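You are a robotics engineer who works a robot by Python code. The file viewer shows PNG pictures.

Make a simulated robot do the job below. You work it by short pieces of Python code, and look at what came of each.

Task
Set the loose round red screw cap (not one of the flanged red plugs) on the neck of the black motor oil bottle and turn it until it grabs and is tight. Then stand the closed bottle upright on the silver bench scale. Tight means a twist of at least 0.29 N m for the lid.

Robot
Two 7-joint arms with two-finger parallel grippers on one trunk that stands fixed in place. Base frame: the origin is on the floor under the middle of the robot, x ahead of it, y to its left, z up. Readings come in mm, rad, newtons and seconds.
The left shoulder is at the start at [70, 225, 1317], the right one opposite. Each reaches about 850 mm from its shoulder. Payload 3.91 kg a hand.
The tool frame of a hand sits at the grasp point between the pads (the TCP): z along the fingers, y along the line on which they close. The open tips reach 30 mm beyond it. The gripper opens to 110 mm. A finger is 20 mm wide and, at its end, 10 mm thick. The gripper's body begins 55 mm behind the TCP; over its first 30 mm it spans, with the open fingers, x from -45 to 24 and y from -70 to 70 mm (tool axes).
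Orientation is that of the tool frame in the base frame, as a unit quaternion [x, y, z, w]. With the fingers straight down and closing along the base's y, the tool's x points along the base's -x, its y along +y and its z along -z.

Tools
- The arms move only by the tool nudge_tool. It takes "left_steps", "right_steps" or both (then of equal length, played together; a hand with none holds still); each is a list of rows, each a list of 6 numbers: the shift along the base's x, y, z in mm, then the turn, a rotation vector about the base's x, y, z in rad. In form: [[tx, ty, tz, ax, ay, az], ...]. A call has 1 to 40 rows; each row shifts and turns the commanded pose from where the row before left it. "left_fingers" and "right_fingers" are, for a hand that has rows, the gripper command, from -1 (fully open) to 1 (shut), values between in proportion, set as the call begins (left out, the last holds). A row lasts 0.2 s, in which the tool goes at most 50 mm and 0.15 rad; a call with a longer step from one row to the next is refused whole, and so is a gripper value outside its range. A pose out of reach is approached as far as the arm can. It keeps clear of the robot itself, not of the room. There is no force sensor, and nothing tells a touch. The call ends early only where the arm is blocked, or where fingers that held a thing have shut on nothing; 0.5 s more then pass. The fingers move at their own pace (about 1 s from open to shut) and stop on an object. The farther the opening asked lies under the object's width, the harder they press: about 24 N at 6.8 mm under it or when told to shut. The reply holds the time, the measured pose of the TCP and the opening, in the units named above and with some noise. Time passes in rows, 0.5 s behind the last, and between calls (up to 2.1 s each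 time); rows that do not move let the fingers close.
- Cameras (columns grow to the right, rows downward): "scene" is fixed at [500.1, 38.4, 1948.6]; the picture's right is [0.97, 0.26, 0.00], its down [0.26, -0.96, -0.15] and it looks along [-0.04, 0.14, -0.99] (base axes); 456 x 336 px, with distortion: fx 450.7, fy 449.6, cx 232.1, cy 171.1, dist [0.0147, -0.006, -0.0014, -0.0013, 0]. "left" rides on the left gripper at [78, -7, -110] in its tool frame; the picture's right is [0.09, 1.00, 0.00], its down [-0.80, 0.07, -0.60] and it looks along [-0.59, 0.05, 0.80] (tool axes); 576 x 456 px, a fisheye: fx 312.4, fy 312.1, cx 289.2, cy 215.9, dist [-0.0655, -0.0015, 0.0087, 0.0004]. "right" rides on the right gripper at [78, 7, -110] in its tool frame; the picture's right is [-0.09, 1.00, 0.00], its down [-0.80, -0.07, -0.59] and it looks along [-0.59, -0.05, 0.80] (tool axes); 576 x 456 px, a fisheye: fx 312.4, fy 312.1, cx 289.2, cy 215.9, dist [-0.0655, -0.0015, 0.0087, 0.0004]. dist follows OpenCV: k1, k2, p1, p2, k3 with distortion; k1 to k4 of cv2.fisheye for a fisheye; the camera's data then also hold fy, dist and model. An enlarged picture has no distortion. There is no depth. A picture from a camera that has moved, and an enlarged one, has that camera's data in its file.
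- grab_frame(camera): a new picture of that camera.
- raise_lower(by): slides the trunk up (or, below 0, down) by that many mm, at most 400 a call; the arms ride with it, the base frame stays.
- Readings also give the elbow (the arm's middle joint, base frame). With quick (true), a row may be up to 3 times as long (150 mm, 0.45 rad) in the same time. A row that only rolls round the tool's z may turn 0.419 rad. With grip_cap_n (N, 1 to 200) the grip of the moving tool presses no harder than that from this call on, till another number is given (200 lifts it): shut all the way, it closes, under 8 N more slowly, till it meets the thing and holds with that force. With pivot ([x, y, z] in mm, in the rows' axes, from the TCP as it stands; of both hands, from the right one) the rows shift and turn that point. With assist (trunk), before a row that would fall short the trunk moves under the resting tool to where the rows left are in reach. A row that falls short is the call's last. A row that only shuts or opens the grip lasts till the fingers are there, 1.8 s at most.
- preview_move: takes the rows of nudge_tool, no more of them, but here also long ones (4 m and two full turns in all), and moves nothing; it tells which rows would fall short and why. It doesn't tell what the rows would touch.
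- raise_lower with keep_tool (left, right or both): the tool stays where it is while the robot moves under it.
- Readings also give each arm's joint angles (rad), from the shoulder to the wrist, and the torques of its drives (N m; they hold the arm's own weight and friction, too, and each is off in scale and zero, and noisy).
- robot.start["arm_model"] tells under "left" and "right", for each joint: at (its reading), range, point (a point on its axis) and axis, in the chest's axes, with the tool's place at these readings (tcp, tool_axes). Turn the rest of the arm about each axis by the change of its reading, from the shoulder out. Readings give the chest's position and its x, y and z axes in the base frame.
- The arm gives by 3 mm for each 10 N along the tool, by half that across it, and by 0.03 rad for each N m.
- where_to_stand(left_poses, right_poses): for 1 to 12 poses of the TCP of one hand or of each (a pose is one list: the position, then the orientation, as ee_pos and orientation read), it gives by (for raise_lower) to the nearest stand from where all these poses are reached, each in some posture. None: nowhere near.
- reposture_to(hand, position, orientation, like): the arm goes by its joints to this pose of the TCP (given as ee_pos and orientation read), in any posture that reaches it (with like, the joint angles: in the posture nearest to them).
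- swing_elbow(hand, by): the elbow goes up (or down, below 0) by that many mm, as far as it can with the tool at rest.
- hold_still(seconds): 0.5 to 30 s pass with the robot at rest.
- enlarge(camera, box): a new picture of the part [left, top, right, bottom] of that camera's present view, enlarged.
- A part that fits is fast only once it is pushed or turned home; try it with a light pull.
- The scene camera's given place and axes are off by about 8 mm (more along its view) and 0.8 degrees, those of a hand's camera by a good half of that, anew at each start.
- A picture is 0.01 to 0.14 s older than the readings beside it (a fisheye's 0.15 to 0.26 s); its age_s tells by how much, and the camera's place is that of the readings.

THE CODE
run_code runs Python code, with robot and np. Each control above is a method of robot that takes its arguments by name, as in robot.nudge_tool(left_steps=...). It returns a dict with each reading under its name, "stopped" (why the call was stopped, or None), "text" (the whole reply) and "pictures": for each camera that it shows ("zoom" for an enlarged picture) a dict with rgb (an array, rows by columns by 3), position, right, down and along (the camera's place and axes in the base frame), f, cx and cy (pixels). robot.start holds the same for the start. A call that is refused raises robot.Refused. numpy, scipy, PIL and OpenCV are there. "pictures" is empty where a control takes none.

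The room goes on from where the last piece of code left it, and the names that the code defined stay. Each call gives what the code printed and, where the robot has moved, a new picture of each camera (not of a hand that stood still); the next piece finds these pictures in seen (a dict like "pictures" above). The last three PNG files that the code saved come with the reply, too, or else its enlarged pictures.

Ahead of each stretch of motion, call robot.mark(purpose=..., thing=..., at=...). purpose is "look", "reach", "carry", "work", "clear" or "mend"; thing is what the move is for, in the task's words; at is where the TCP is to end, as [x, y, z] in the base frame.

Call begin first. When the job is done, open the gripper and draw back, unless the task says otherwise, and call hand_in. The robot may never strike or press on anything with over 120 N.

Request:
begin()

```text
The code runs in /workdir/runs/start0.
time: 0.0
left_ee_pos: [454.3, 297.9, 1274.6]
left_orientation: [0.001, 1.0, -0.001, -0.001]
left_gripper_width: 110.0
left_joint angles: [-0.29, 2.543, 0.473, 1.803, -1.267, 0.876, 2.337]
left_joint torques: [10.64, 4.87, 3.6, -6.68, -0.29, 0.02, -0.16]
left_elbow: [160.3, 386.6, 1555.6]
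right_ee_pos: [376.2, -21.0, 1325.0]
right_orientation: [0.0, 1.0, 0.0, 0.0]
right_gripper_width: 110.0
right_joint angles: [2.574, 0.279, -1.806, 1.77, -1.461, 0.949, 2.997]
right_joint torques: [8.66, 2.82, 3.93, -6.74, -0.12, -0.07, 0.0]
right_elbow: [232.8, -288.9, 1562.6]
trunk travel left (down, up): [-812.0, 128.0]
chest position: [3.6, 1.4, 1316.9]
chest axes: [[1.0, 0.0, -0.0034], [0.0, 1.0, -0.0011], [0.0034, 0.0011, 1.0]]
at 0 s; pictures: scene, right, left
```

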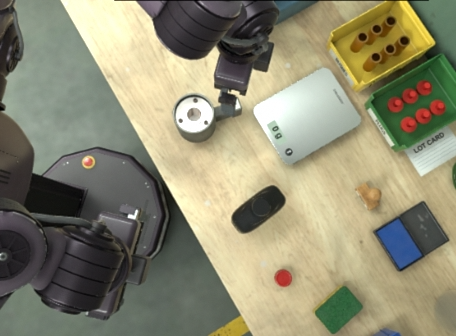

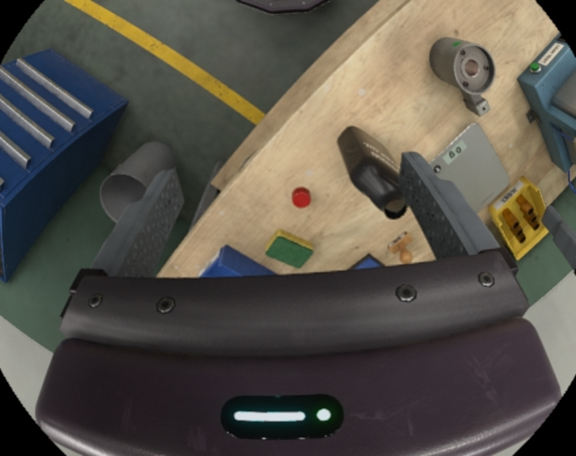

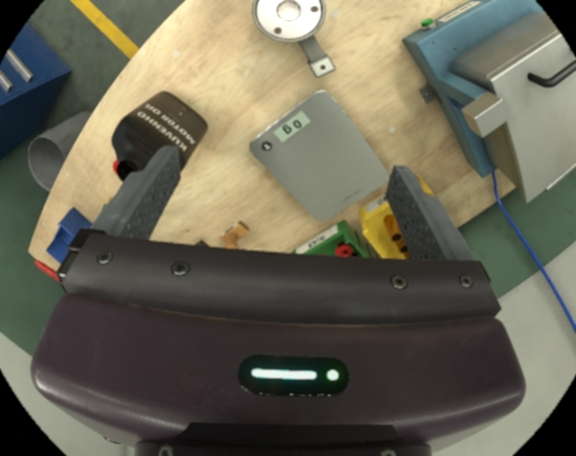

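```python
from PIL import Image
import json
S=robot.start
print(S.keys())
for k,v in S['pictures'].items():
    print(k,{a:b for a,b in v.items() if a!='rgb'})
print(S['arm_model'])
def save(p,n): Image.fromarray(np.asarray(p['rgb']).astype(np.uint8)).save(n)
def zoom(cam,box,n=None):
    r=robot.enlarge(camera=cam,box=box); p=r['pictures']['zoom']
    if n: save(p,n)
    return p
z1=zoom('scene',[210,160,330,310],'z1.png')
z2=zoom('right',[270,105,430,235],'z2.png')
z3=zoom('left',[90,75,220,205],'z3.png')
for z in (z1,z2,z3): print(z['rgb'].shape,{a:b for a,b in z.items() if a!='rgb'})
```

```text
dict_keys(['stopped', 'text', 'time', 'left_ee_pos', 'left_orientation', 'left_gripper_width', 'left_joint angles', 'left_joint torques', 'left_elbow', 'right_ee_pos', 'right_orientation', 'right_gripper_width', 'right_joint angles', 'right_joint torques', 'right_elbow', 'trunk travel left (down, up)', 'chest position', 'chest axes', 'pictures', 'arm_model'])
scene {'position': array([ 500.1,   38.4, 1948.6]), 'right': array([0.9662, 0.2579, 0.    ]), 'down': array([ 0.255 , -0.9554, -0.1492]), 'along': array([-0.0385,  0.1442, -0.9888]), 'f': 450.7, 'cx': 232.1, 'cy': 171.1, 'fy': 449.6, 'dist': array([ 0.0147, -0.006 , -0.0014, -0.0013,  0.    ]), 'model': 'radial', 'age_s': 0.042}
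right {'position': array([ 295.5,  -13.2, 1435.7]), 'right': array([8.91e-02, 9.96e-01, 4.00e-04]), 'down': array([ 0.8009, -0.0719,  0.5945]), 'along': array([ 0.5922, -0.0527, -0.8041]), 'f': 312.4, 'cx': 289.2, 'cy': 215.9, 'fy': 312.1, 'dist': array([-0.0655, -0.0015,  0.0087,  0.0004]), 'model': 'fisheye', 'age_s': 0.186}
left {'position': array([ 376.1,  289.9, 1385.2]), 'right': array([-8.820e-02,  9.961e-01, -9.000e-04]), 'down': array([0.802 , 0.0716, 0.593 ]), 'along': array([ 0.5907,  0.0515, -0.8052]), 'f': 312.4, 'cx': 289.2, 'cy': 215.9, 'fy': 312.1, 'dist': array([-0.0655, -0.0015,  0.0087,  0.0004]), 'model': 'fisheye', 'age_s': 0.239}
{'left': {'at': [-0.28938, 2.54329, 0.47368, 1.80275, -1.26711, 0.87528, 2.337], 'range': [[-1.15192, 2.96706], [-0.40143, 2.56563], [-2.56563, 2.56563], [0.03491, 2.51327], [-1.46608, 1.46608], [-2.00713, 2.00713], [-3.00197, 3.00197]], 'point': [[65.5, 153.6, 0.6], [65.5, 223.6, 0.7], [86.5, 274.2, 72.1], [154.0, 384.8, 238.5], [404.4, 252.6, 200.6], [444.6, 294.2, 152.8], [444.9, 294.2, 97.8]], 'axis': [[0.0, -1.0, -0.0011], [0.9594, 0.0003, -0.2821], [-0.2331, -0.5624, -0.7933], [0.2962, 0.7359, -0.6088], [-0.4398, -0.4607, -0.7709], [-0.7205, 0.6934, -0.0034], [-0.0059, -0.0012, 1.0]], 'slides': [False, False, False, False, False, False, False], 'tcp': [445.7, 294.4, -37.2], 'tool_axes': [[-1.0, 0.0, -0.0059], [0.0, 1.0, 0.0012], [0.0059, 0.0012, -1.0]]}, 'right': {'at': [2.57401, 0.2789, -1.80659, 1.76924, -1.46102, 0.94876, 2.99708], 'range': [[-1.15192, 2.96706], [-0.40143, 2.56563], [-2.56563, 2.56563], [0.03491, 2.51327], [-1.46608, 1.46608], [-2.00713, 2.00713], [-3.00197, 3.00197]], 'point': [[65.5, -156.4, 0.3], [65.5, -226.4, 0.2], [111.8, -251.3, 73.3], [226.6, -290.6, 245.8], [304.3, -15.6, 245.1], [364.9, -24.4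, 201.8], [365.2, -24.2, 146.8]], 'axis': [[0.0, -1.0, -0.0011], [0.845, 0.0006, -0.5347], [0.5141, -0.2762, 0.8121], [-0.7872, 0.224, 0.5746], [0.5712, -0.0865, 0.8163], [0.1449, 0.9894, 0.0035], [0.0066, 0.0025, -1.0]], 'slides': [False, False, False, False, False, False, False], 'tcp': [366.1, -23.9, 11.8], 'tool_axes': [[-1.0, 0.0008, -0.0066], [0.0008, 1.0, 0.0025], [0.0066, 0.0025, -1.0]]}}
(334, 456, 3) {'position': array([ 500.1,   38.4, 1948.6]), 'right': array([0.9662, 0.2579, 0.    ]), 'down': array([ 0.255 , -0.9554, -0.1492]), 'along': array([-0.0385,  0.1442, -0.9888]), 'f': 1000.6, 'cx': 143.7, 'cy': 24.6, 'age_s': 0.042}
(576, 576, 3) {'position': array([ 295.5,  -13.2, 1435.7]), 'right': array([8.91e-02, 9.96e-01, 4.00e-04]), 'down': array([ 0.8009, -0.0719,  0.5945]), 'along': array([ 0.5922, -0.0527, -0.8041]), 'f': 981.2, 'cx': 63.3, 'cy': 457.0, 'age_s': 0.186}
(576, 576, 3) {'position': array([ 376.1,  289.9, 1385.2]), 'right': array([-8.820e-02,  9.961e-01, -9.000e-04]), 'down': array([0.802 , 0.0716, 0.593 ]), 'along': array([ 0.5907,  0.0515, -0.8052]), 'f': 899.7, 'cx': 779.2, 'cy': 579.8, 'age_s': 0.239}
at 0 s; pictures: z1.png, z2.png, z3.png
```

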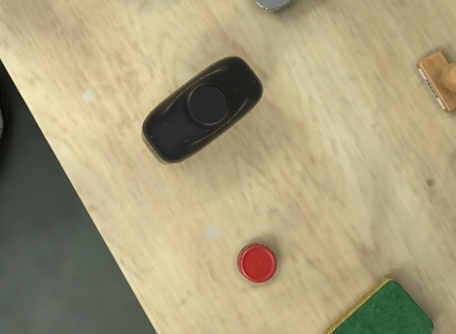

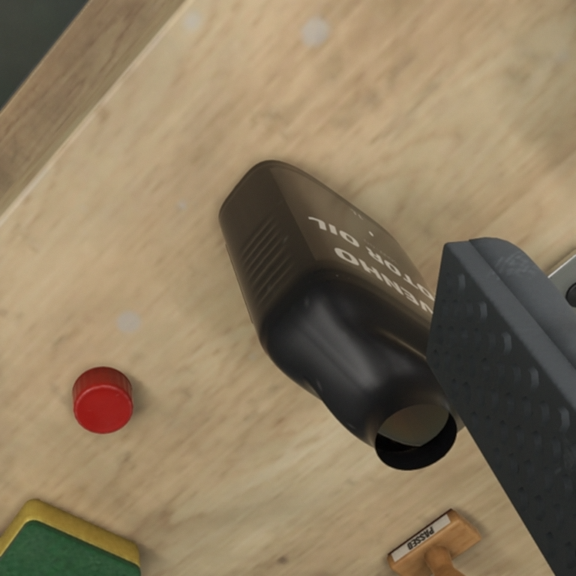

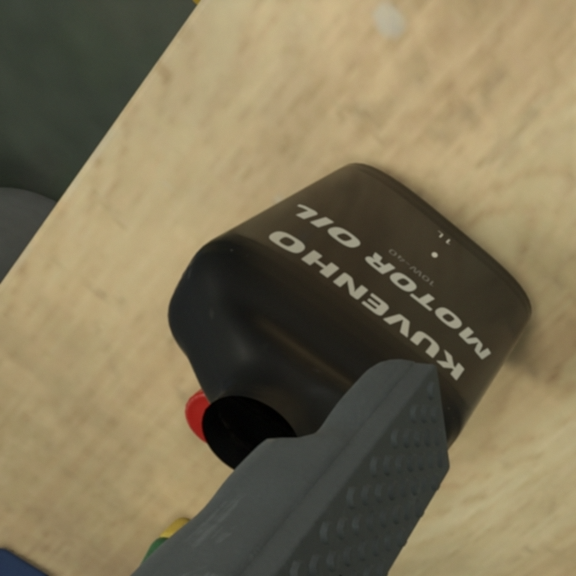

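```python
import cv2
from scipy.spatial.transform import Rotation as Rot
def ray(p,u,v):
    m=p.get('model')
    f=p['f'];fy=p.get('fy',f)
    K=np.array([[f,0,p['cx']],[0,fy,p['cy']],[0,0,1.]])
    pt=np.array([[[u,v]]],float)
    if m=='fisheye': x,y=cv2.fisheye.undistortPoints(pt,K,np.array(p['dist'],float)).ravel()
    elif m=='radial': x,y=cv2.undistortPoints(pt,K,np.array(p['dist'],float)).ravel()
    else: x,y=(u-p['cx'])/f,(v-p['cy'])/fy
    d=x*np.array(p['right'])+y*np.array(p['down'])+np.array(p['along'])
    return np.array(p['position'],float),d/np.linalg.norm(d)
def proj(p,P):
    P=np.atleast_2d(P)-np.array(p['position']);X=np.c_[P@p['right'],P@p['down'],P@p['along']]
    m=p.get('model');f=p['f'];fy=p.get('fy',f)
    K=np.array([[f,0,p['cx']],[0,fy,p['cy']],[0,0,1.]])
    if m=='fisheye': return cv2.fisheye.projectPoints(X[None],np.zeros(3),np.zeros(3),K,np.array(p['dist'],float))[0].reshape(-1,2)
    if m=='radial': return cv2.projectPoints(X,np.zeros(3),np.zeros(3),K,np.array(p['dist'],float))[0].reshape(-1,2)
    return np.c_[f*X[:,0]/X[:,2]+p['cx'],fy*X[:,1]/X[:,2]+p['cy']]
def tri(*rs):
    A=np.zeros((3,3));b=np.zeros(3)
    for o,d in rs:
        M=np.eye(3)-np.outer(d,d);A+=M;b+=M@o
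    P=np.linalg.solve(A,b)
    return P.round(1),[round(float(np.linalg.norm(np.cross(P-o,d))),1) for o,d in rs]
def atz(p,u,v,z):
    o,d=ray(p,u,v);return o+d*(z-o[2])/d[2]
print('cap top',tri(ray(z1,258,263),ray(z2,103,409)))
print('neck top',tri(ray(z1,208,104),ray(z2,416,436),ray(z3,250,433)))
print('spot',tri(ray(z1,213,231),ray(z2,129,322)))
print('spot2',tri(ray(z1,89,96),ray(z2,315,32),ray(z3,390,21)))
s1=zoom('scene',[240,55,380,175],'z1.png')
s2=zoom('left',[235,75,405,235],'z2.png')
s3=zoom('scene',[225,178,301,238],'z3.png')
```

```text
cap top (array([631.9, -16.9, 931.9]), [1.7, 1.7])
neck top (array([ 540.1,  112.8, 1099.5]), [3.6, 4.3, 3.6])
spot (array([582.4,   1.9, 914.6]), [1.0, 1.0])
spot2 (array([429. , 107.2, 891.1]), [7.0, 4.0, 4.6])
at 0 s; pictures: z1.png, z2.png, z3.png
```

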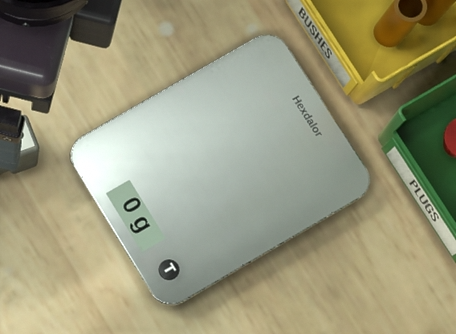

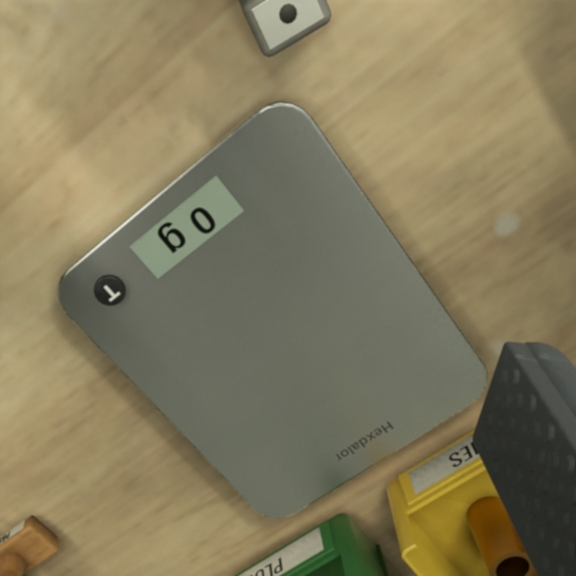

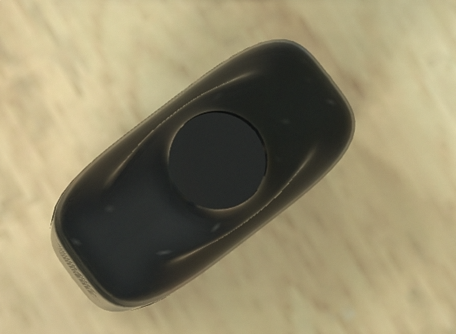

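```python
a1=zoom('right',[410,25,560,225],'z1.png')
a2=zoom('left',[230,0,350,90],'z2.png')
a3=zoom('scene',[150,70,270,160],'z3.png')
```

```text
at 0 s; pictures: z1.png, z2.png, z3.png
```

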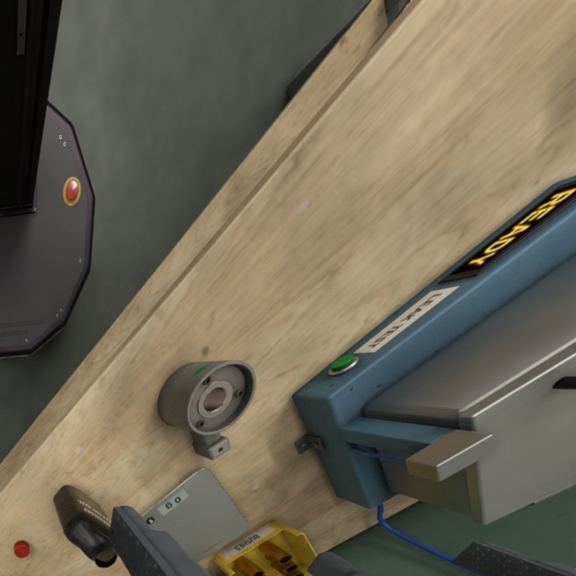

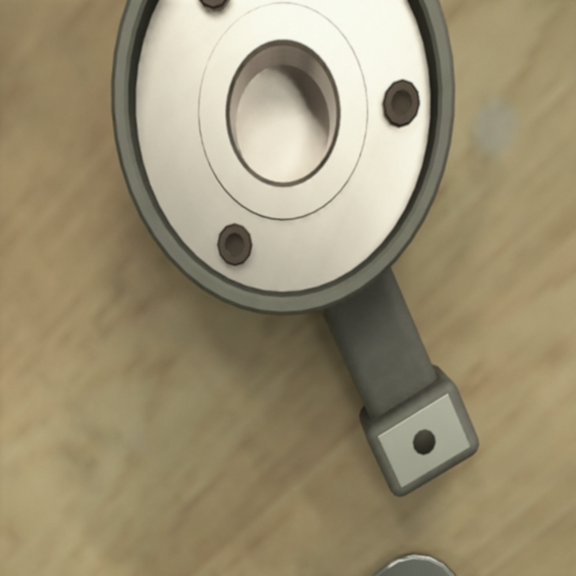

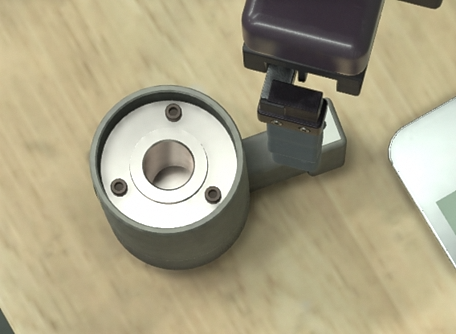

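```python
b1=zoom('right',[255,170,335,275],'z1.png')
b2=zoom('scene',[255,160,456,336],'z2.png')
b3=zoom('left',[190,200,290,265],'z3.png')
```

```text
at 0 s; pictures: z1.png, z2.png, z3.png
```

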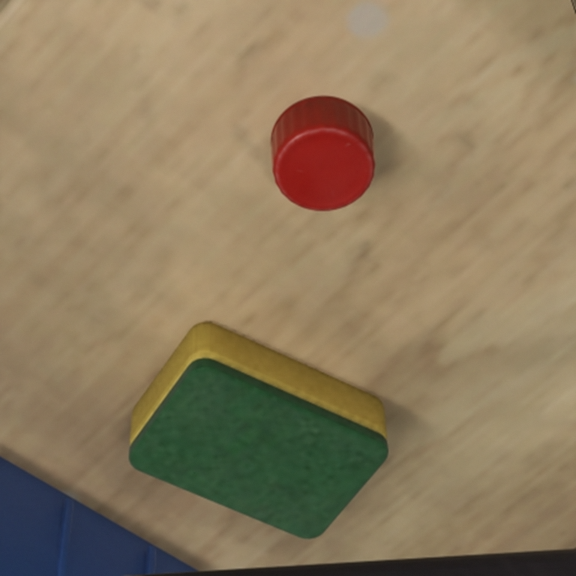

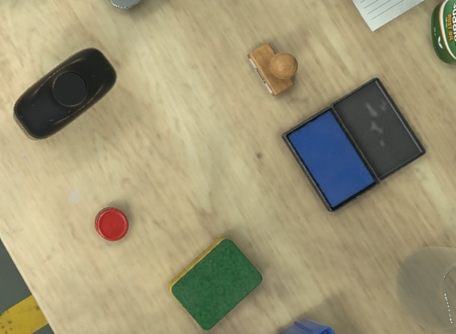

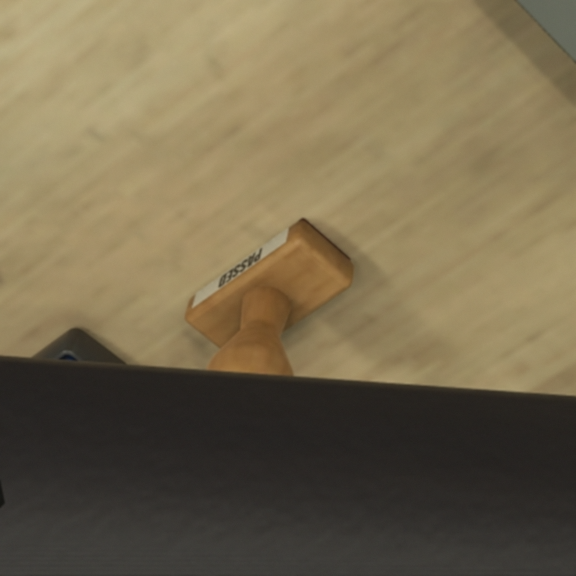

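```python
c1=zoom('right',[445,45,500,120],'z1.png')
c2=zoom('right',[425,120,485,180],'z2.png')
c3=zoom('right',[365,175,425,265],'z3.png')
```

```text
at 0 s; pictures: z1.png, z2.png, z3.png
```

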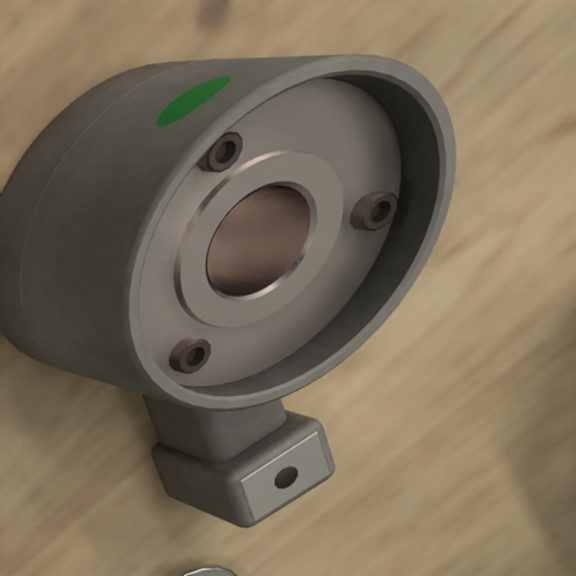

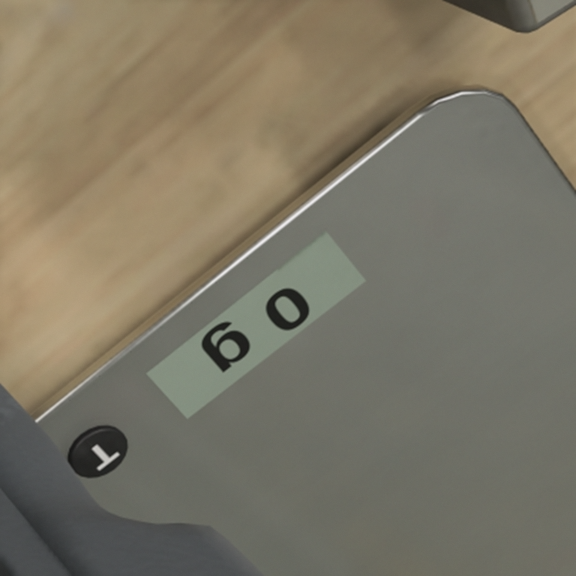

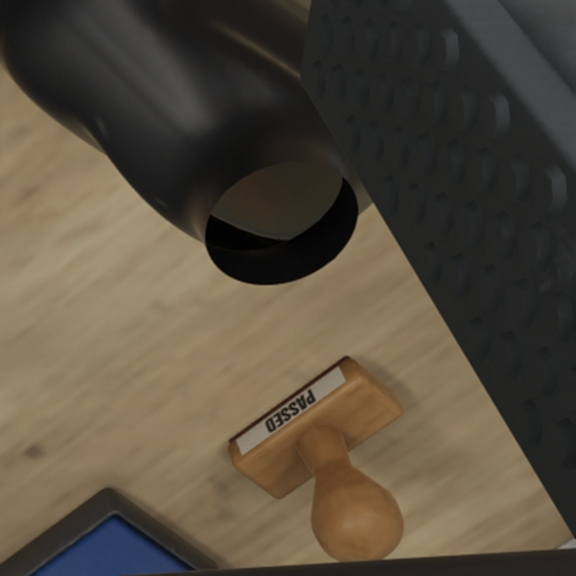

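```python
from scipy.optimize import least_squares
for n,c in dict(z1='scene',z2='right',z3='left',s1='scene',s2='left',s3='scene',a1='right',a2='left',a3='scene',b1='right',b2='scene',b3='left',c1='right',c2='right',c3='right').items():
    globals()[n]['cam']=c
for c in S['pictures']: S['pictures'][c]['cam']=c
def zoom(cam,box,n=None):
    r=robot.enlarge(camera=cam,box=[int(b) for b in box]); p=r['pictures']['zoom'];p['cam']=cam
    if n: save(p,n)
    return p
CAL={c:np.zeros(6) for c in('scene','left','right')}
def fix(p,cal=None):
    c=(cal or CAL)[p['cam']]
    R=np.c_[p['right'],p['down'],p['along']]
    R2=R@Rot.from_rotvec(c[3:]).as_matrix()
    q=dict(p);q['position']=np.array(p['position'])+R@c[:3];q['right'],q['down'],q['along']=R2.T
    return q
OBS={'cap':[(z1,258,263),(b1,323,168)],
'T_spot':[(z1,213,231),(b1,367,20)],
'T_spot2':[(z1,89,96),(z2,315,32),(z3,390,21)],
'neck':[(s3,217,160),(c3,281,223)],
'tbtn':[(s1,169,269.5),(s2,109.5,290.5),(c2,98.5,452)],
'S_l1':[(s1,105,193),(s2,218,176),(c2,327,233)],
'S_l2':[(s1,131,180),(s2,244,211),(c2,366,280)],
'S_l3':[(s1,164,237),(s2,158,278),(c2,187,418)],
'S_l4':[(s1,138,252),(s2,130,246),(c2,147,373)],
'sc1':[(a3,174,112),(a2,401,103),(c1,378,210)],
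'sc2':[(a3,212.5,194.5),(a2,234.5,244),(c1,193,355)],
'sc3':[(a3,119,187),(c1,226,150)],
'lug':[(a2,423.5,441.5),(c1,286.5,477)],
'T_spot3':[(s1,166,28),(s2,507,224)],
'knob':[(b2,284,66),(c3,357,518)],
'T_dark':[(z1,430,183),(c3,33,452)]}
KNOWN=[] # (pic,u,v,P,sigma_mm)
def BA():
    global CAL,PT
    names=list(OBS)
    P0=[tri(*[ray(fix(p),u,v) for p,u,v in OBS[n]])[0] for n in names]
    cams=['scene','left','right']
    x0=np.r_[np.concatenate([CAL[c] for c in cams]),900,920,np.ravel(P0)]
    def res(x):
        cal={c:x[6*i:6*i+6] for i,c in enumerate(cams)}
        r=[cal['scene']/np.array([5,5,9,.009,.009,.009])]+[cal[c]/np.array([3,3,4,.005,.005,.005]) for c in cams[1:]]
        P=x[20:].reshape(-1,3)
        for n,X in zip(names,P):
            for p,u,v in OBS[n]:
                q=fix(p,cal);o,d=ray(q,u,v);e=(X-o)/np.linalg.norm(X-o)
                r.append(np.cross(e,d)/0.0012)
            if n[:2]=='T_': r.append([(X[2]-x[18])/.3])
            if n[:2]=='S_': r.append([(X[2]-x[19])/.3])
        for p,u,v,X,s in KNOWN:
            o,d=ray(fix(p,cal),u,v);r.append(np.cross(X-o,d)/s)
        return np.concatenate(r)
    s=least_squares(res,x0,x_scale='jac')
    cov=np.linalg.inv(s.jac.T@s.jac);sd=np.sqrt(np.diag(cov))
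    CAL={c:s.x[6*i:6*i+6] for i,c in enumerate(cams)}
    PT=dict(zip(names,s.x[20:].reshape(-1,3)))
    print('cost',s.cost,'table',s.x[18].round(1),sd[18].round(1),'scale',s.x[19].round(1))
    for c in cams: print(c,CAL[c].round(4))
    for i,n in enumerate(names): print(n,PT[n].round(1),sd[20+3*i:23+3*i].round(1))
np.set_printoptions(suppress=True,linewidth=150)
BA()
f1=zoom('right',[120,150,200,230],'z1.png')
f2=zoom('right',[385,135,465,215],'z2.png')
f3=zoom('scene',[200,60,276,125],'z3.png')
```

```text
cost 8.828121589427944 table 888.4 7.7 scale 906.9
scene [ 1.0419 -3.8266 -2.5784 -0.004   0.0085  0.0101]
left [-0.7673  1.1576 -3.2642 -0.     -0.0007 -0.0017]
right [-0.588  -1.4821  3.9205  0.0042  0.0028 -0.0002]
cap [643.  -17.4 908. ] [5.1 3.4 7.9]
T_spot [592.8   2.3 888.4] [4.5 3.3 7.7]
T_spot2 [431.3 107.3 888.4] [3.1 2.8 7.7]
neck [ 544.8  113.  1095.4] [3.6 2.5 5.1]
tbtn [587.2 269.3 908. ] [4.3 3.3 7.7]
S_l1 [520.  321.6 906.9] [3.7 3.6 7.6]
S_l2 [536.9 337.6 906.9] [3.9 3.8 7.6]
S_l3 [577.9 295.4 906.9] [4.2 3.5 7.6]
S_l4 [560.9 278.8 906.9] [4.1 3.3 7.6]
sc1 [351.3 318.3 973.2] [2.8 3.4 6.6]
sc2 [387.3 274.6 973.6] [2.8 3.1 6.5]
sc3 [331.5 265.4 974.3] [2.8 3.6 7.2]
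lug [437.4 341.1 943.8] [3.1 3.7 7.2]
T_spot3 [537.  484.9 888.4] [4.1 5.5 7.7]
knob [792.8 214.1 945.4] [6.7 3.3 7.6]
T_dark [802.1 106.5 888.4] [6.8 3.2 7.7]
at 0 s; pictures: z1.png, z2.png, z3.png
```

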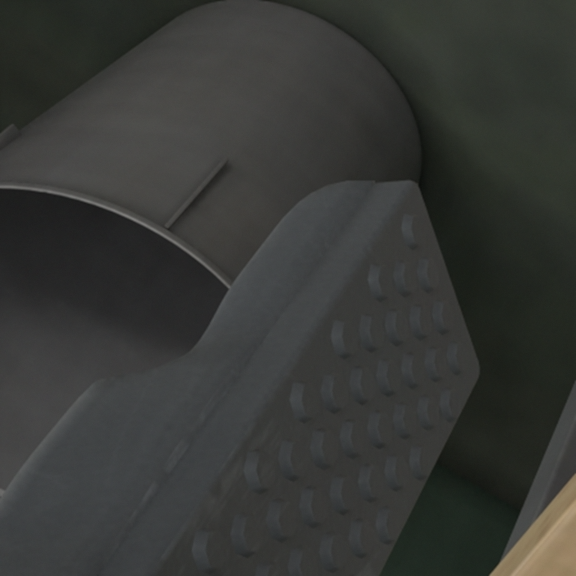

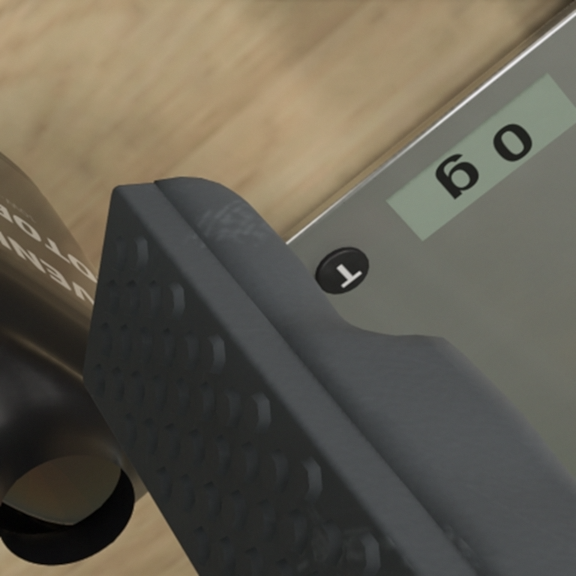

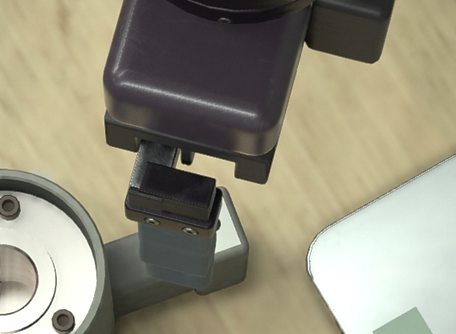

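```python
ZT=888.4
for z in (1010,1030):
    P=[atz(fix(s3),u,v,z) for u,v in [(72,257),(335,77),(170,100),(236,243),(110,143),(235,60),(170,290),(310,180)]]
    print(z,np.round(P,1)); a=P[1]-P[0];print('len',np.linalg.norm(a),np.degrees(np.arctan2(a[1],a[0])),'wid',np.linalg.norm(P[2]-P[3]),(P[0]+P[1])/2)
    for i,j in((4,5),(6,7)):
        a=P[j]-P[i];print(np.degrees(np.arctan2(a[1],a[0])))
print('neck d',np.linalg.norm(atz(fix(s3),167,160,1095)-atz(fix(s3),267,160,1095)))
print('cap d',np.linalg.norm(atz(fix(b1),272,160,906)-atz(fix(b1),375,160,906)))
SC=np.array([atz(fix(s1),u,v,907) for u,v in [(63,147),(279,26),(380,193),(162,313)]]);print(SC,SC.mean(0))
print('edge',[atz(fix(S['pictures']['scene']),u,v,ZT).round() for u,v in [(62,0),(250,335)]])
print('base',[atz(fix(z3),u,v,ZT+3).round(1) for u,v in [(360,164),(445,219),(529,297)]],[atz(fix(z2),u,v,ZT+3).round(1) for u,v in [(220,212),(262,162),(300,168)]])
def TR(r,h): return np.array(r[h+'_ee_pos'],float),Rot.from_quat(r[h+'_orientation']).as_matrix()
p,R=TR(S,'right')
for pic,u,v in [(f1,415,181),(f1,480,371),(f2,113,187),(f2,83,378)]:
    o,d=ray(fix(pic),u,v);o=R.T@(o-p);d=R.T@d
    print('tip',(o+d*(30-o[2])/d[2]).round(1))
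AM=S['arm_model']
def FK(h,q,chest,full=False):
    m=AM[h];T=np.eye(4);pts=[]
    for i in range(7):
        pt=np.array(m['point'][i]);ax=np.array(m['axis'][i]);ax=ax/np.linalg.norm(ax)
        pts.append(T[:3,:3]@pt+T[:3,3])
        Ri=cv2.Rodrigues(ax*(q[i]-m['at'][i]))[0];Ti=np.eye(4);Ti[:3,:3]=Ri;Ti[:3,3]=pt-Ri@pt;T=T@Ti
    C=np.array(S['chest axes']).T
    p=C@(T[:3,:3]@np.array(m['tcp'])+T[:3,3])+chest;R=C@T[:3,:3]@np.array(m['tool_axes']).T
    if full: return p,R,np.array(pts)@C.T+chest
    return p,R
for h in('left','right'): print(FK(h,S[h+'_joint angles'],np.array(S['chest position']),True))
```

```text
1010 [[ 505.6   70.8 1010. ]
 [ 585.4  161.  1010. ]
 [ 527.   137.  1010. ]
 [ 563.9   91.  1010. ]
 [ 509.   115.7 1010. ]
 [ 547.2  157.9 1010. ]
 [ 544.1   67.9 1010. ]
 [ 585.3  120.8 1010. ]]
len 120.43022121345545 48.502709943770505 wid 58.98466691660852 [ 545.48416022  115.86321515 1010.        ]
47.84654357914391
52.07404900738924
1030 [[ 505.5   70.2 1030. ]
 [ 583.6  158.4 1030. ]
 [ 526.4  135.  1030. ]
 [ 562.5   90.  1030. ]
 [ 508.8  114.1 1030. ]
 [ 546.2  155.4 1030. ]
 [ 543.2   67.4 1030. ]
 [ 583.5  119.1 1030. ]]
len 117.87255732925274 48.50270994377052 wid 57.73196679886191 [ 544.52306817  114.29352677 1030.        ]
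47.84654357914391
52.074049007389206
neck d 34.26810856818849
cap d 38.52043010724802
[[474.67001917 351.75481074 907.        ]
 [631.27417139 504.71412658 907.        ]
 [747.76063524 379.93409318 907.        ]
 [590.50765628 232.22036216 907.        ]] [611.05312052 367.15584816 907.        ]
edge [array([-50., 510., 888.]), array([ 601., -159.,  888.])]
base [array([495.9,  82.8, 891.4]), array([519.4, 122.7, 891.4]), array([557.6, 164. , 891.4])] [array([524.5,  58.3, 891.4]), array([497.1,  81.5, 891.4]), array([502.4, 102.9, 891.4])]
tip [ 14.9 -57.4  30. ]
tip [ -5.2 -57.6  30. ]
tip [14.1 58.7 30. ]
tip [-5.7 58.6 30. ]
(array([ 448.94594478,  295.85282316, 1277.41117165]), array([[-1.00002274, -0.00037927,  0.00086472],
       [-0.00039054,  1.00000112, -0.00051097],
       [-0.00086452, -0.0005113 , -1.00002401]]), array([[  69.10204   ,  155.00066   , 1317.10834   ],
       [  69.10239426,  225.00077   , 1317.13133995],
       [  90.3851362 ,  275.7008754 , 1388.3770096 ],
       [ 158.5485809 ,  386.54572266, 1554.34451088],
       [ 408.83565683,  254.41958792, 1515.447321  ],
       [ 448.80263778,  295.97791604, 1467.41557904],
       [ 448.82572277,  295.88380325, 1412.41449505]]))
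(array([ 369.45107402,  -22.43260408, 1327.42342082]), array([[-1.00002352, -0.00015092,  0.002945  ],
       [-0.00016752,  1.00000327,  0.00124126],
       [-0.0029472 ,  0.00123551, -1.00002618]]), array([[  69.10102   , -154.99967   , 1317.14934   ],
       [  69.10067977, -224.99978   , 1317.12634   ],
       [ 115.64861499, -249.82802511, 1390.09375129],
       [ 231.02547593, -288.95630727, 1562.24902401],
       [ 308.48571388,  -13.89039563, 1560.92384751],
       [ 368.94554306,  -22.69339654, 1517.42822983],
       [ 369.04446311,  -22.56268271, 1462.42694112]]))
at 0 s; pictures: none, as the robot has not moved
```

```python
def Rdown(yaw,tilt=0):
    # yaw: rotation about base z from the start orientation; tilt about tool y
    return (Rot.from_euler('z',yaw,degrees=True)*Rot.from_quat([0,1,0,0])*Rot.from_euler('y',tilt,degrees=True)).as_matrix()
def Rside(az,pitch=0):
    a,b=np.radians([az,pitch]);z=np.array([np.cos(a)*np.cos(b),np.sin(a)*np.cos(b),-np.sin(b)])
    x=np.array([np.cos(a)*np.sin(b),np.sin(a)*np.sin(b),np.cos(b)]);return np.c_[x,np.cross(z,x),z]
def pose(p,R): return [float(a) for a in list(p)+list(Rot.from_matrix(R).as_quat())]
for yaw in (0,-45,-90,-135,180,90,45):
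    print(yaw,robot.where_to_stand(left_poses=[pose([643,-17,921],Rdown(yaw))])['text'], '|',robot.where_to_stand(right_poses=[pose([643,-17,921],Rdown(yaw))])['text'])
print(robot.where_to_stand(right_poses=[pose([537,105,1000],Rside(49)),pose([471,30,1000],Rside(49)),pose([615,370,1020],Rside(49))])['text'])
def IK(h,p,R,chest,q0,w=0.02):
    lo,hi=np.array(AM[h]['range']).T;q0=np.clip(q0,lo+1e-3,hi-1e-3)
    def f(q):
        a,B=FK(h,q,chest);return np.r_[(a-p)/100,cv2.Rodrigues(B@R.T)[0].ravel()*3,w*(q-q0)]
    s=least_squares(f,q0,bounds=(lo,hi));a,B,pts=FK(h,s.x,chest,True)
    return s.x,np.linalg.norm(a-p),np.linalg.norm(s.fun[3:6])/3,pts
CH=np.array(S['chest position'])
for dz in(-100,-150,-200,-250):
    q,e,er,pts=IK('left',np.array([643,-17,921]),Rdown(-45),CH+[0,0,dz],np.array(S['left_joint angles']),0.003);print(dz,q.round(2),e,er,pts[3].round())
for i in range(3):
    r=robot.grab_frame(camera='right');print(r.keys(),r['pictures']['right']['position'])
```

```text
0 by: None | by: -100.0
-45 by: None | by: -200.0
-90 by: None | by: -200.0
-135 by: None | by: -200.0
180 by: -200.0 | by: -200.0
90 by: None | by: -200.0
45 by: None | by: -100.0
by: None
-100 [-1.15  2.57  1.    1.71 -0.83  0.24  1.97] 156.86839706450772 0.3510523847079577 [ 312.  374. 1313.]
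-150 [-1.15  2.57  1.1   1.68 -0.94  0.26  1.95] 143.27019069410423 0.34918797077222447 [ 312.  373. 1265.]
-200 [-1.15  2.57  1.2   1.64 -1.05  0.29  1.93] 134.3218285094888 0.35082715348800214 [ 311.  373. 1217.]
-250 [-1.15  2.57  1.31  1.61 -1.15  0.3   1.9 ] 129.8674840190232 0.3574397549266615 [ 311.  372. 1169.]
dict_keys(['stopped', 'text', 'taken', 'pictures']) [ 295.5  -13.2 1435.7]
dict_keys(['stopped', 'text', 'taken', 'pictures']) [ 295.5  -13.2 1435.7]
dict_keys(['stopped', 'text', 'taken', 'pictures']) [ 295.5  -13.2 1435.7]
at 0 s; pictures: scene
```

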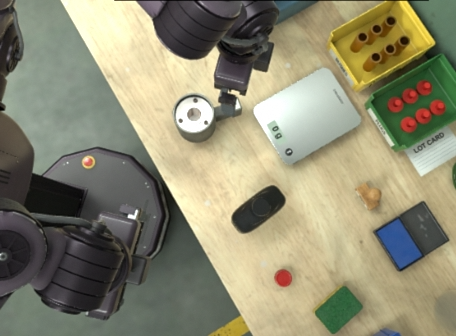

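```python
_C=np.array(S['chest axes']).T
_M={h:dict(pt=np.array(AM[h]['point']),ax=np.array(AM[h]['axis'])/np.linalg.norm(AM[h]['axis'],axis=1)[:,None],at=np.array(AM[h]['at']),tcp=np.array(AM[h]['tcp']),R=np.array(AM[h]['tool_axes']).T,lo=np.array(AM[h]['range'])[:,0],hi=np.array(AM[h]['range'])[:,1]) for h in AM}
def FKJ(h,q,chest):
    m=_M[h];R=_C.copy();t=np.array(chest,float);pts=np.empty((7,3));axs=np.empty((7,3))
    for i in range(7):
        pts[i]=R@m['pt'][i]+t;axs[i]=R@m['ax'][i]
        R=R@cv2.Rodrigues(m['ax'][i]*(q[i]-m['at'][i]))[0];t=pts[i]-R@m['pt'][i]
    p=R@m['tcp']+t
    return p,R@m['R'],pts,np.r_[np.cross(axs,p-pts).T/300,axs.T]
def IK(h,p,R,chest,q0,it=80,center=0.0):
    m=_M[h];q=np.clip(np.array(q0,float),m['lo'],m['hi'])
    for k in range(it):
        a,B,pts,J=FKJ(h,q,chest);e=np.r_[(p-a)/300,cv2.Rodrigues(R@B.T)[0].ravel()]
        n=np.linalg.norm(e)
        if n<3e-4 and (center==0 or k>it-10): break
        if n>.4:e=e*.4/n
        W=np.ones(7)
        g=(np.exp(-(q-m['lo'])/.15)-np.exp(-(m['hi']-q)/.15))*(center if k<it-10 else 0)
        for _ in range(3):
            Jw=J*W;Jp=Jw.T@np.linalg.inv(Jw@Jw.T+1e-3*np.eye(6));dq=Jp@e+W*(g-Jp@(Jw@g))
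            bad=((q+dq<m['lo'])&(q<m['lo']+1e-3))|((q+dq>m['hi'])&(q>m['hi']-1e-3))
            if not (bad&(W>0)).any():break
            W[bad]=0
        q=np.clip(q+dq*min(1,.4/max(abs(dq).max(),1e-9)),m['lo'],m['hi'])
    return q,n*300,pts
rng=np.random.default_rng(0)
def margin(h,q): return min((q-_M[h]['lo']).min(),(_M[h]['hi']-q).min())
def sols(h,p,R,dz,n=25,show=4):
    out=[]
    for i in range(n):
        q,e,pts=IK(h,np.array(p,float),R,CH+[4,1,dz],rng.uniform(_M[h]['lo'],_M[h]['hi']),center=.3)
        out.append((e,q,pts))
    ok=sorted([o for o in out if o[0]<1],key=lambda o:-margin(h,o[1]))
    u=[]
    for o in ok:
        if all(abs(o[1]-v[1]).max()>.8 for v in u):u.append(o)
    if not u: print('   none, best err',round(min(o[0] for o in out),1))
    for o in u[:show]: print('   ',o[1].round(2),'m',round(margin(h,o[1]),2),'elbow',o[2][3].round(),'wrist',o[2][5].round())
    return u
for lab,h,p,R in [('L cap','left',[643,-17,921],Rdown(-45)),('R cap','right',[643,-17,921],Rdown(0)),('L neck','left',[545,113,1110],Rdown(0)),('R neck','right',[545,113,1110],Rdown(0)),('R side','right',[537,105,1000],Rside(49)),('R scale side','right',[600,355,1020],Rside(49)),('R scale top','right',[610,365,1130],Rdown(0)),('L scale top','left',[610,365,1130],Rdown(0)),('L side','left',[537,105,1000],Rside(49)),('L side 20','left',[537,105,1000],Rside(49,20)),('L side az25','left',[537,105,1000],Rside(25,10)),('L side far','left',[553,122,1000],Rside(229,20)),('L scale side','left',[600,360,1020],Rside(45))]:
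  for dz in (-100,-200):
    print(lab,dz);sols(h,p,R,dz,n=16)
```

```text
L cap -100
    [ 0.95 -0.33 -0.24  0.76  0.03 -1.74 -0.4 ] m 0.07 elbow [ 313.  123. 1069.] wrist [ 643.  -17. 1111.]
L cap -200
    [ 1.41 -0.31  0.14  0.24 -1.15 -1.78  0.65] m 0.09 elbow [ 359.  136. 1091.] wrist [ 643.  -17. 1111.]
    [ 1.08 -0.35 -0.28  0.82  0.24 -1.94 -0.57] m 0.05 elbow [ 329.  119. 1002.] wrist [ 643.  -17. 1111.]
R cap -100
    [ 0.89 -0.27 -0.25  0.87  0.11 -1.79  0.26] m 0.13 elbow [ 309. -138. 1052.] wrist [ 643.  -17. 1111.]
    [ 1.67 -0.3  -2.51  0.48 -1.08  0.88  2.54] m 0.05 elbow [ 357. -125. 1228.] wrist [ 643.  -17. 1111.]
    [ 1.6  -0.35  2.53  0.32  1.19  0.9  -1.71] m 0.03 elbow [ 359. -132. 1208.] wrist [ 643.  -17. 1111.]
R cap -200
    [ 1.02 -0.3  -0.2   0.95  0.04 -1.99  0.31] m 0.02 elbow [ 326. -133.  983.] wrist [ 643.  -17. 1111.]
    [ 1.9  -0.29 -2.56  0.59 -1.12  1.05  2.55] m 0.01 elbow [ 348. -127. 1192.] wrist [ 643.  -17. 1111.]
L neck -100
    [ 2.33  0.24 -2.27  1.43 -1.21  0.79  2.65] m 0.26 elbow [ 296.  282. 1410.] wrist [ 545.  113. 1300.]
L neck -200
    [ 2.53  0.08 -2.43  1.26 -1.27  1.11  2.49] m 0.13 elbow [ 259.  236. 1353.] wrist [ 545.  113. 1300.]
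R neck -100
   none, best err 2.5
R neck -200
    [ 2.04 -0.39 -2.56  0.35  1.28  1.94 -1.27] m 0.0 elbow [ 324.  -99. 1226.] wrist [ 545.  113. 1300.]
R side -100
    [ 1.23  0.51 -1.95  1.77  0.63 -0.33 -1.99] m 0.62 elbow [ 326. -355. 1121.] wrist [ 412.  -38. 1000.]
    [ 0.52  0.46 -1.07  1.8   0.11 -0.19 -2.49] m 0.52 elbow [ 219. -342.  982.] wrist [ 412.  -38. 1000.]
    [-0.04 -0.36 -0.15  1.76 -0.72 -0.39  3.  ] m 0.0 elbow [  82. -116.  937.] wrist [ 412.  -38. 1000.]
R side -200
    [ 1.55  0.56 -1.98  1.94  0.48 -0.49 -1.76] m 0.57 elbow [ 336. -368. 1103.] wrist [ 412.  -38. 1000.]
    [ 0.52  0.38 -0.83  1.96 -0.15 -0.41 -2.45] m 0.55 elbow [ 227. -322.  878.] wrist [ 412.  -38. 1000.]
R scale side -100
    [ 1.09 -0.36 -1.62  0.76  0.34 -0.2  -1.97] m 0.04 elbow [ 315. -100. 1089.] wrist [ 475.  212. 1020.]
R scale side -200
    [ 1.31 -0.27 -1.58  0.98  0.19 -0.38 -1.83] m 0.13 elbow [ 347. -123. 1043.] wrist [ 475.  212. 1020.]
R scale top -100
   none, best err 187.2
R scale top -200
   none, best err 200.0
L scale top -100
    [ 2.22  0.06  2.44  0.94  1.26  1.03 -2.44] m 0.12 elbow [ 320.  256. 1386.] wrist [ 610.  365. 1320.]
L scale top -200
   none, best err 45.3
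L side -100
   none, best err 15.1
L side -200
   none, best err 27.5
L side 20 -100
   none, best err 28.7
L side 20 -200
   none, best err 12.5
L side az25 -100
    [ 1.47  0.5  -2.04  1.97  0.14 -1.88 -1.19] m 0.13 elbow [ 343.  354. 1180.] wrist [ 367.   26. 1033.]
L side az25 -200
    [ 0.18 -0.33 -0.73  2.    1.36 -0.29  2.33] m 0.07 elbow [138. 116. 845.] wrist [ 367.   26. 1033.]
    [ 2.41 -0.39 -2.44  1.98 -1.46 -0.35  1.11] m 0.01 elbow [ 267.  100. 1309.] wrist [ 367.   26. 1033.]
L side far -100
    [ 1.62  0.42 -2.26  0.86 -0.03  1.76 -2.19] m 0.25 elbow [ 353.  335. 1218.] wrist [ 670.  257. 1065.]
L side far -200
    [ 1.8   0.5  -2.2   0.99 -0.09  1.79 -2.08] m 0.21 elbow [ 339.  356. 1168.] wrist [ 670.  257. 1065.]
L scale side -100
    [ 1.56  0.92 -2.03  1.8  -0.5  -1.7  -0.62] m 0.31 elbow [ 270.  453. 1207.] wrist [ 466.  226. 1020.]
    [ 0.17 -0.13 -0.07  1.76  0.88 -0.14  2.78] m 0.22 elbow [143. 184. 928.] wrist [ 466.  226. 1020.]
L scale side -200
    [ 0.34 -0.03 -0.18  1.88  1.08 -0.37  2.6 ] m 0.37 elbow [191. 214. 841.] wrist [ 466.  226. 1020.]
    [ 1.8   1.04 -2.12  1.96  0.11 -1.67 -1.31] m 0.34 elbow [ 238.  476. 1144.] wrist [ 466.  226. 1020.]
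    [-1.15  2.44  0.46  1.83  1.38 -1.82 -2.1 ] m 0.0 elbow [ 295.  413. 1196.] wrist [ 466.  226. 1020.]
at 0 s; pictures: none, as the robot has not moved
```

```python
# bottle shoulder height
for uv,xy in [((205,245),(496,83)),((285,245),(508,106))]:
    o,d=ray(fix(z3),*uv);t=(np.array(xy)-o[:2])@d[:2]/(d[:2]@d[:2]);print('shoulder',(o+t*d).round())
qR=np.array(S['right_joint angles']);qL=np.array(S['left_joint angles'])
def mg(h,q): return np.minimum(q-_M[h]['lo'],_M[h]['hi']-q)[:6].min().round(2)
for dz in(-50,-80,-110,-150):
    ch=CH+[4,1,dz]
    q,e,pts=IK('right',np.array([643,-17,921.]),Rdown(150),ch,[1.67,-.3,-2.4,.5,-1.08,.88,0],center=.3);print('dz',dz,'cap',q.round(2),round(e,1),mg('right',q))
    for xy in[(545,70),(560,40),(530,50),(560,10),(500,80)]:
        q,e,pts=IK('right',np.array([*xy,1130.]),Rdown(150),ch,[2.2,0,-2.2,1.2,-1.2,.9,0],center=.3);print('   neck',xy,q.round(2),round(e,1),mg('right',q))
for dz in(-80,-150,-250):
  for pitch in(10,20,30):
    ch=CH+[4,1,dz];R=Rside(229,pitch)
    for lab,p in(('pre',np.array([590,165,1080.])),('g',np.array([553,123,1005.]))):
        q,e,pts=IK('left',p,R,ch,[1.62,.42,-2.26,.86,0,1.76,-2.19],center=.3)
        q2,e2,_=IK('left',p,R,ch,[-1,2.4,.8,1,0,1.76,-2.19],center=.3)
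        print(dz,pitch,lab,q.round(2),round(e,1),mg('left',q),'| flipped',q2.round(2),round(e2,1))
```

```text
shoulder [ 494.   82. 1041.]
shoulder [ 499.  100. 1018.]
dz -50 cap [ 1.53 -0.33 -2.57  0.37 -1.02  0.87 -0.07] 1.8 0.0
   neck (545, 70) [ 2.2  -0.25 -2.26  1.06 -1.11  0.93  0.27] 0.0 0.15
   neck (560, 40) [ 2.19 -0.2  -2.27  1.06 -1.13  0.91  0.2 ] 0.0 0.21
   neck (530, 50) [ 2.23 -0.15 -2.21  1.22 -1.09  0.86  0.32] 0.0 0.25
   neck (560, 10) [ 2.2  -0.1  -2.26  1.16 -1.13  0.87  0.18] 0.0 0.3
   neck (500, 80) [ 2.26 -0.18 -2.15  1.28 -1.07  0.85  0.43] 0.0 0.22
dz -80 cap [ 1.63 -0.3  -2.54  0.46 -1.03  0.88 -0.05] 0.1 0.02
   neck (545, 70) [ 2.27 -0.28 -2.3   1.04 -1.09  1.03  0.27] 0.0 0.12
   neck (560, 40) [ 2.25 -0.22 -2.31  1.04 -1.12  1.01  0.19] 0.0 0.18
   neck (530, 50) [ 2.3  -0.17 -2.23  1.19 -1.09  0.95  0.3 ] 0.0 0.23
   neck (560, 10) [ 2.27 -0.13 -2.29  1.13 -1.14  0.96  0.16] 0.0 0.27
   neck (500, 80) [ 2.33 -0.2  -2.17  1.26 -1.07  0.94  0.42] 0.0 0.2
dz -110 cap [ 1.7  -0.29 -2.51  0.51 -1.09  0.89 -0.08] 0.0 0.06
   neck (545, 70) [ 2.34 -0.31 -2.35  1.01 -1.06  1.14  0.27] 0.0 0.1
   neck (560, 40) [ 2.31 -0.25 -2.37  1.01 -1.11  1.12  0.17] 0.0 0.15
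   neck (530, 50) [ 2.37 -0.2  -2.27  1.16 -1.09  1.05  0.28] 0.0 0.2
   neck (560, 10) [ 2.32 -0.16 -2.34  1.09 -1.14  1.05  0.13] 0.0 0.23
   neck (500, 80) [ 2.4  -0.22 -2.2   1.22 -1.06  1.03  0.4 ] 0.0 0.18
dz -150 cap [ 1.79 -0.28 -2.51  0.56 -1.12  0.94 -0.08] 0.0 0.06
   neck (545, 70) [ 2.43 -0.34 -2.45  0.99 -0.93  1.29  0.35] 0.0 0.06
   neck (560, 40) [ 2.4  -0.3  -2.47  0.97 -1.02  1.28  0.21] 0.0 0.09
   neck (530, 50) [ 2.45 -0.25 -2.34  1.1  -1.07  1.19  0.26] 0.0 0.16
   neck (560, 10) [ 2.4  -0.22 -2.43  1.03 -1.13  1.21  0.1 ] 0.0 0.14
   neck (500, 80) [ 2.49 -0.26 -2.27  1.17 -1.03  1.17  0.39] 0.0 0.14
-80 10 pre [ 1.47  0.46 -1.91  0.61  0.25  2.01 -1.74] 23.8 0.0 | flipped [-1.15  2.57  0.69  1.11 -0.36  1.87 -2.45] 102.0
-80 10 g [ 1.42  0.39 -2.07  0.68  0.05  1.91 -2.08] 0.0 0.1 | flipped [-1.15  2.57  0.71  1.32 -0.7   1.63 -2.8 ] 127.3
-80 20 pre [ 1.6   0.38 -2.18  0.57  0.05  2.01 -2.04] 0.0 0.0 | flipped [-1.15  2.57  0.68  1.13 -0.08  1.74 -2.19] 74.6
-80 20 g [ 1.56  0.42 -2.24  0.82  0.16  1.77 -2.03] 0.0 0.24 | flipped [-1.15  2.57  0.57  1.35  0.18  1.55 -2.05] 93.4
-80 30 pre [ 1.7   0.41 -2.31  0.71  0.26  1.88 -1.88] 0.0 0.13 | flipped [-1.15  2.57  0.62  1.15  0.27  1.63 -1.91] 53.2
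-80 30 g [ 1.74  0.39 -2.42  0.96 -0.1   1.62 -2.3 ] 0.0 0.14 | flipped [-1.15  2.57  0.54  1.37  0.2   1.42 -2.06] 64.9
-150 10 pre [ 1.59  0.51 -1.87  0.69  0.16  2.01 -1.7 ] 24.2 0.0 | flipped [-1.15  2.57  0.82  1.05 -0.59  1.92 -2.54] 71.3
-150 10 g [ 1.56  0.49 -2.03  0.86  0.03  1.88 -1.98] 0.0 0.13 | flipped [-1.15  2.57  0.8   1.25 -0.84  1.73 -2.85] 93.0
-150 20 pre [ 1.74  0.43 -2.15  0.68  0.    2.01 -1.97] 2.8 0.0 | flipped [-1.15  2.57  0.81  1.05 -0.28  1.82 -2.27] 49.8
-150 20 g [ 1.7   0.49 -2.21  0.95  0.1   1.77 -1.97] 0.0 0.23 | flipped [-1.15  2.57  0.72  1.25 -0.1   1.65 -2.18] 61.1
-150 30 pre [ 1.83  0.44 -2.28  0.75  0.17  1.93 -1.86] 0.0 0.08 | flipped [-1.15  2.57  0.76  1.05  0.16  1.76 -1.89] 35.7
-150 30 g [ 1.87  0.45 -2.4   1.05 -0.02  1.66 -2.13] 0.0 0.17 | flipped [-1.15  2.57  0.73  1.27 -0.18  1.56 -2.26] 37.7
-250 10 pre [ 1.83  0.53 -1.95  0.76 -0.27  2.01 -1.98] 29.8 0.0 | flipped [-1.15  2.57  1.01  0.94 -0.49  2.01 -2.24] 46.9
-250 10 g [ 1.69  0.56 -1.91  0.96 -0.01  1.89 -1.81] 0.0 0.12 | flipped [-1.15  2.57  0.94  1.14 -0.69  1.86 -2.54] 47.0
-250 20 pre [ 1.93  0.48 -2.12  0.74 -0.18  2.01 -1.98] 25.0 0.0 | flipped [-1.15  2.57  1.01  0.93 -0.14  1.95 -1.94] 34.1
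-250 20 g [ 1.85  0.54 -2.11  1.01  0.04  1.83 -1.85] 0.0 0.18 | flipped [-1.15  2.57  0.93  1.14 -0.31  1.76 -2.19] 23.8
-250 30 pre [ 1.96  0.45 -2.17  0.73  0.12  2.01 -1.74] 8.8 0.0 | flipped [-1.15  2.57  0.99  0.92  0.26  1.93 -1.58] 29.3
-250 30 g [ 1.99  0.51 -2.3   1.06  0.13  1.76 -1.82] 0.0 0.25 | flipped [-1.15  2.57  0.85  1.14  0.34  1.72 -1.63] 14.9
at 0 s; pictures: none, as the robot has not moved
```

```python
def rows(p0,R0,p1,R1,n=None,rv=None,step=45,astep=.14):
    d=np.array(p1,float)-p0
    if rv is None: rv=Rot.from_matrix(R1@R0.T).as_rotvec()
    n=max(n or 1,int(np.ceil(np.linalg.norm(d)/step)),int(np.ceil(np.linalg.norm(rv)/astep)))
    return [[float(a) for a in np.r_[d/n,np.array(rv)/n]] for _ in range(n)]
pL,RL=TR(S,'left')
Ppre=np.array([590,175,1200.]);Rpre=Rside(235,30)
q,e,pts=IK('left',Ppre,Rpre,CH+[4,1,0],[1.7,.42,-2.26,.8,0,1.8,-2],center=.3);print(q.round(2),e);qpre=q
for t in np.linspace(0,1,11):
    p,R,pts,_=FKJ('left',qL+(q-qL)*t,CH+[4,1,0]);print(round(t,1),p.round(),R[:,2].round(2),pts[3].round(),pts[5].round())
print(robot.preview_move(left_steps=rows(pL,RL,Ppre,Rpre))['text'])
ch=CH+[4,1,-110]
q=qpre
for lab,c,az in[('g',(545,114,1005),229),('screw',(545,50,1005),245),('mid',(580,210,1070),290),('scale',(620,375,1060),320),('scale',(620,375,1024),320),('scale',(620,375,1024),340)]:
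    R=Rside(az,15);p=np.array(c,float)-20*np.array([np.cos(np.radians(az)),np.sin(np.radians(az)),0])
    q,e,pts=IK('left',p,R,ch,q,center=.3);print(lab,az,q.round(2),round(e,1),mg('left',q),pts[3].round(),pts[5].round())
Lp=fix(S['pictures']['left']);Rp=fix(S['pictures']['right'])
print('green btn',tri(ray(Lp,427,23),ray(fix(a1),343,363)))
print('tester corner',tri(ray(Lp,403,41),ray(fix(a1),293,395)))
print('tester block',tri(ray(Lp,481,137),ray(fix(a1),439,481)))
print('tester lid',tri(ray(Lp,527,202),ray(fix(a1),484,524)),tri(ray(Lp,491,77),ray(fix(a1),471,419)))
```

```text
[ 1.8   0.52 -2.29  0.83  0.29  1.81 -1.75] 0.00034762811897999204
0.0 [ 453.  297. 1277.] [ 0. -0. -1.] [ 163.  388. 1554.] [ 453.  297. 1467.]
0.1 [ 462.  371. 1302.] [ 0.16 -0.28 -0.95] [ 110.  439. 1526.] [ 432.  425. 1481.]
0.2 [ 462.  434. 1300.] [ 0.32 -0.52 -0.79] [  72.  480. 1478.] [ 402.  533. 1450.]
0.3 [ 465.  472. 1273.] [ 0.43 -0.7  -0.57] [  58.  509. 1418.] [ 384.  605. 1382.]
0.4 [ 479.  477. 1231.] [ 0.45 -0.82 -0.34] [  68.  524. 1357.] [ 393.  634. 1296.]
0.5 [ 505.  447. 1189.] [ 0.39 -0.91 -0.14] [ 101.  525. 1305.] [ 430.  620. 1216.]
0.6 [ 534.  389. 1160.] [ 0.25 -0.97 -0.01] [ 152.  513. 1272.] [ 487.  573. 1163.]
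0.7 [ 559.  318. 1149.] [ 0.05 -1.    0.03] [ 210.  488. 1262.] [ 549.  508. 1144.]
0.8 [ 574.  250. 1152.] [-0.17 -0.98 -0.05] [ 266.  453. 1277.] [ 607.  437. 1161.]
0.9 [ 582.  200. 1169.] [-0.38 -0.9  -0.23] [ 311.  410. 1314.] [ 654.  370. 1213.]
1.0 [ 590.  175. 1200.] [-0.5  -0.71 -0.5 ] [ 337.  361. 1366.] [ 684.  310. 1295.]
left hand would fall short: row 2, 3, 4, 5, 6, 7, 8, 9, 10 (row 2: joint 2, 5 at its end (1 is at the shoulder); short by 11.0 mm and 0.07 rad; another posture of the arm reaches the last pose; with assist the robot looks for a place from which the rows are in reach)
g 229 [ 1.53  0.44 -2.13  0.78  0.12  1.86 -1.99] 0.0 0.15 [ 351.  339. 1185.] [ 679.  268. 1054.]
screw 245 [ 1.57  0.59 -2.04  1.14 -0.03  1.4  -1.99] 0.0 0.53 [ 333.  377. 1198.] [ 631.  234. 1054.]
mid 290 [ 1.63  1.28 -1.83  1.65 -0.18  0.82 -1.86] 0.0 0.73 [ 178.  508. 1208.] [ 510.  401. 1119.]
scale 320 [ 1.52  1.49 -1.76  1.6  -0.08  0.57 -1.76] 0.0 0.8 [ 116.  523. 1201.] [ 464.  506. 1109.]
scale 320 [ 1.4   1.46 -1.75  1.56  0.03  0.57 -1.76] 0.0 0.82 [ 125.  522. 1194.] [ 464.  506. 1073.]
scale 340 [ 1.33  1.54 -1.71  1.82  0.1   0.06 -1.69] 0.0 0.69 [ 100.  525. 1197.] [ 429.  445. 1073.]
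green btn (array([331.3, 495.6, 924. ]), [0.6, 0.6])
tester corner (array([373.1, 473.2, 888.7]), [0.7, 0.7])
tester block (array([ 453.9,  512.5, 1104.4]), [0.2, 0.2])
tester lid (array([ 542. ,  677.8, 1078.8]), [0.5, 0.5]) (array([ 384.7,  515.5, 1087.4]), [3.0, 3.0])
at 0 s; pictures: scene
```

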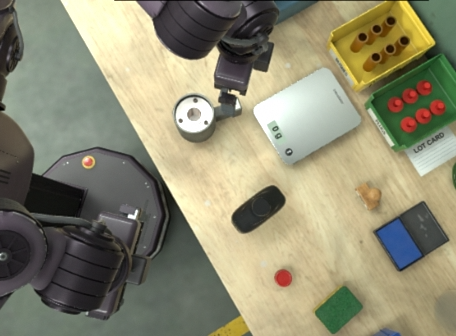

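```python
t1=zoom('left',[400,20,560,215],'z1.png')
t2=zoom('right',[505,40,576,190],'z2.png')
t3=zoom('scene',[150,0,456,60],'z3.png')
```

```text
at 0 s; pictures: z1.png, z2.png, z3.png
```

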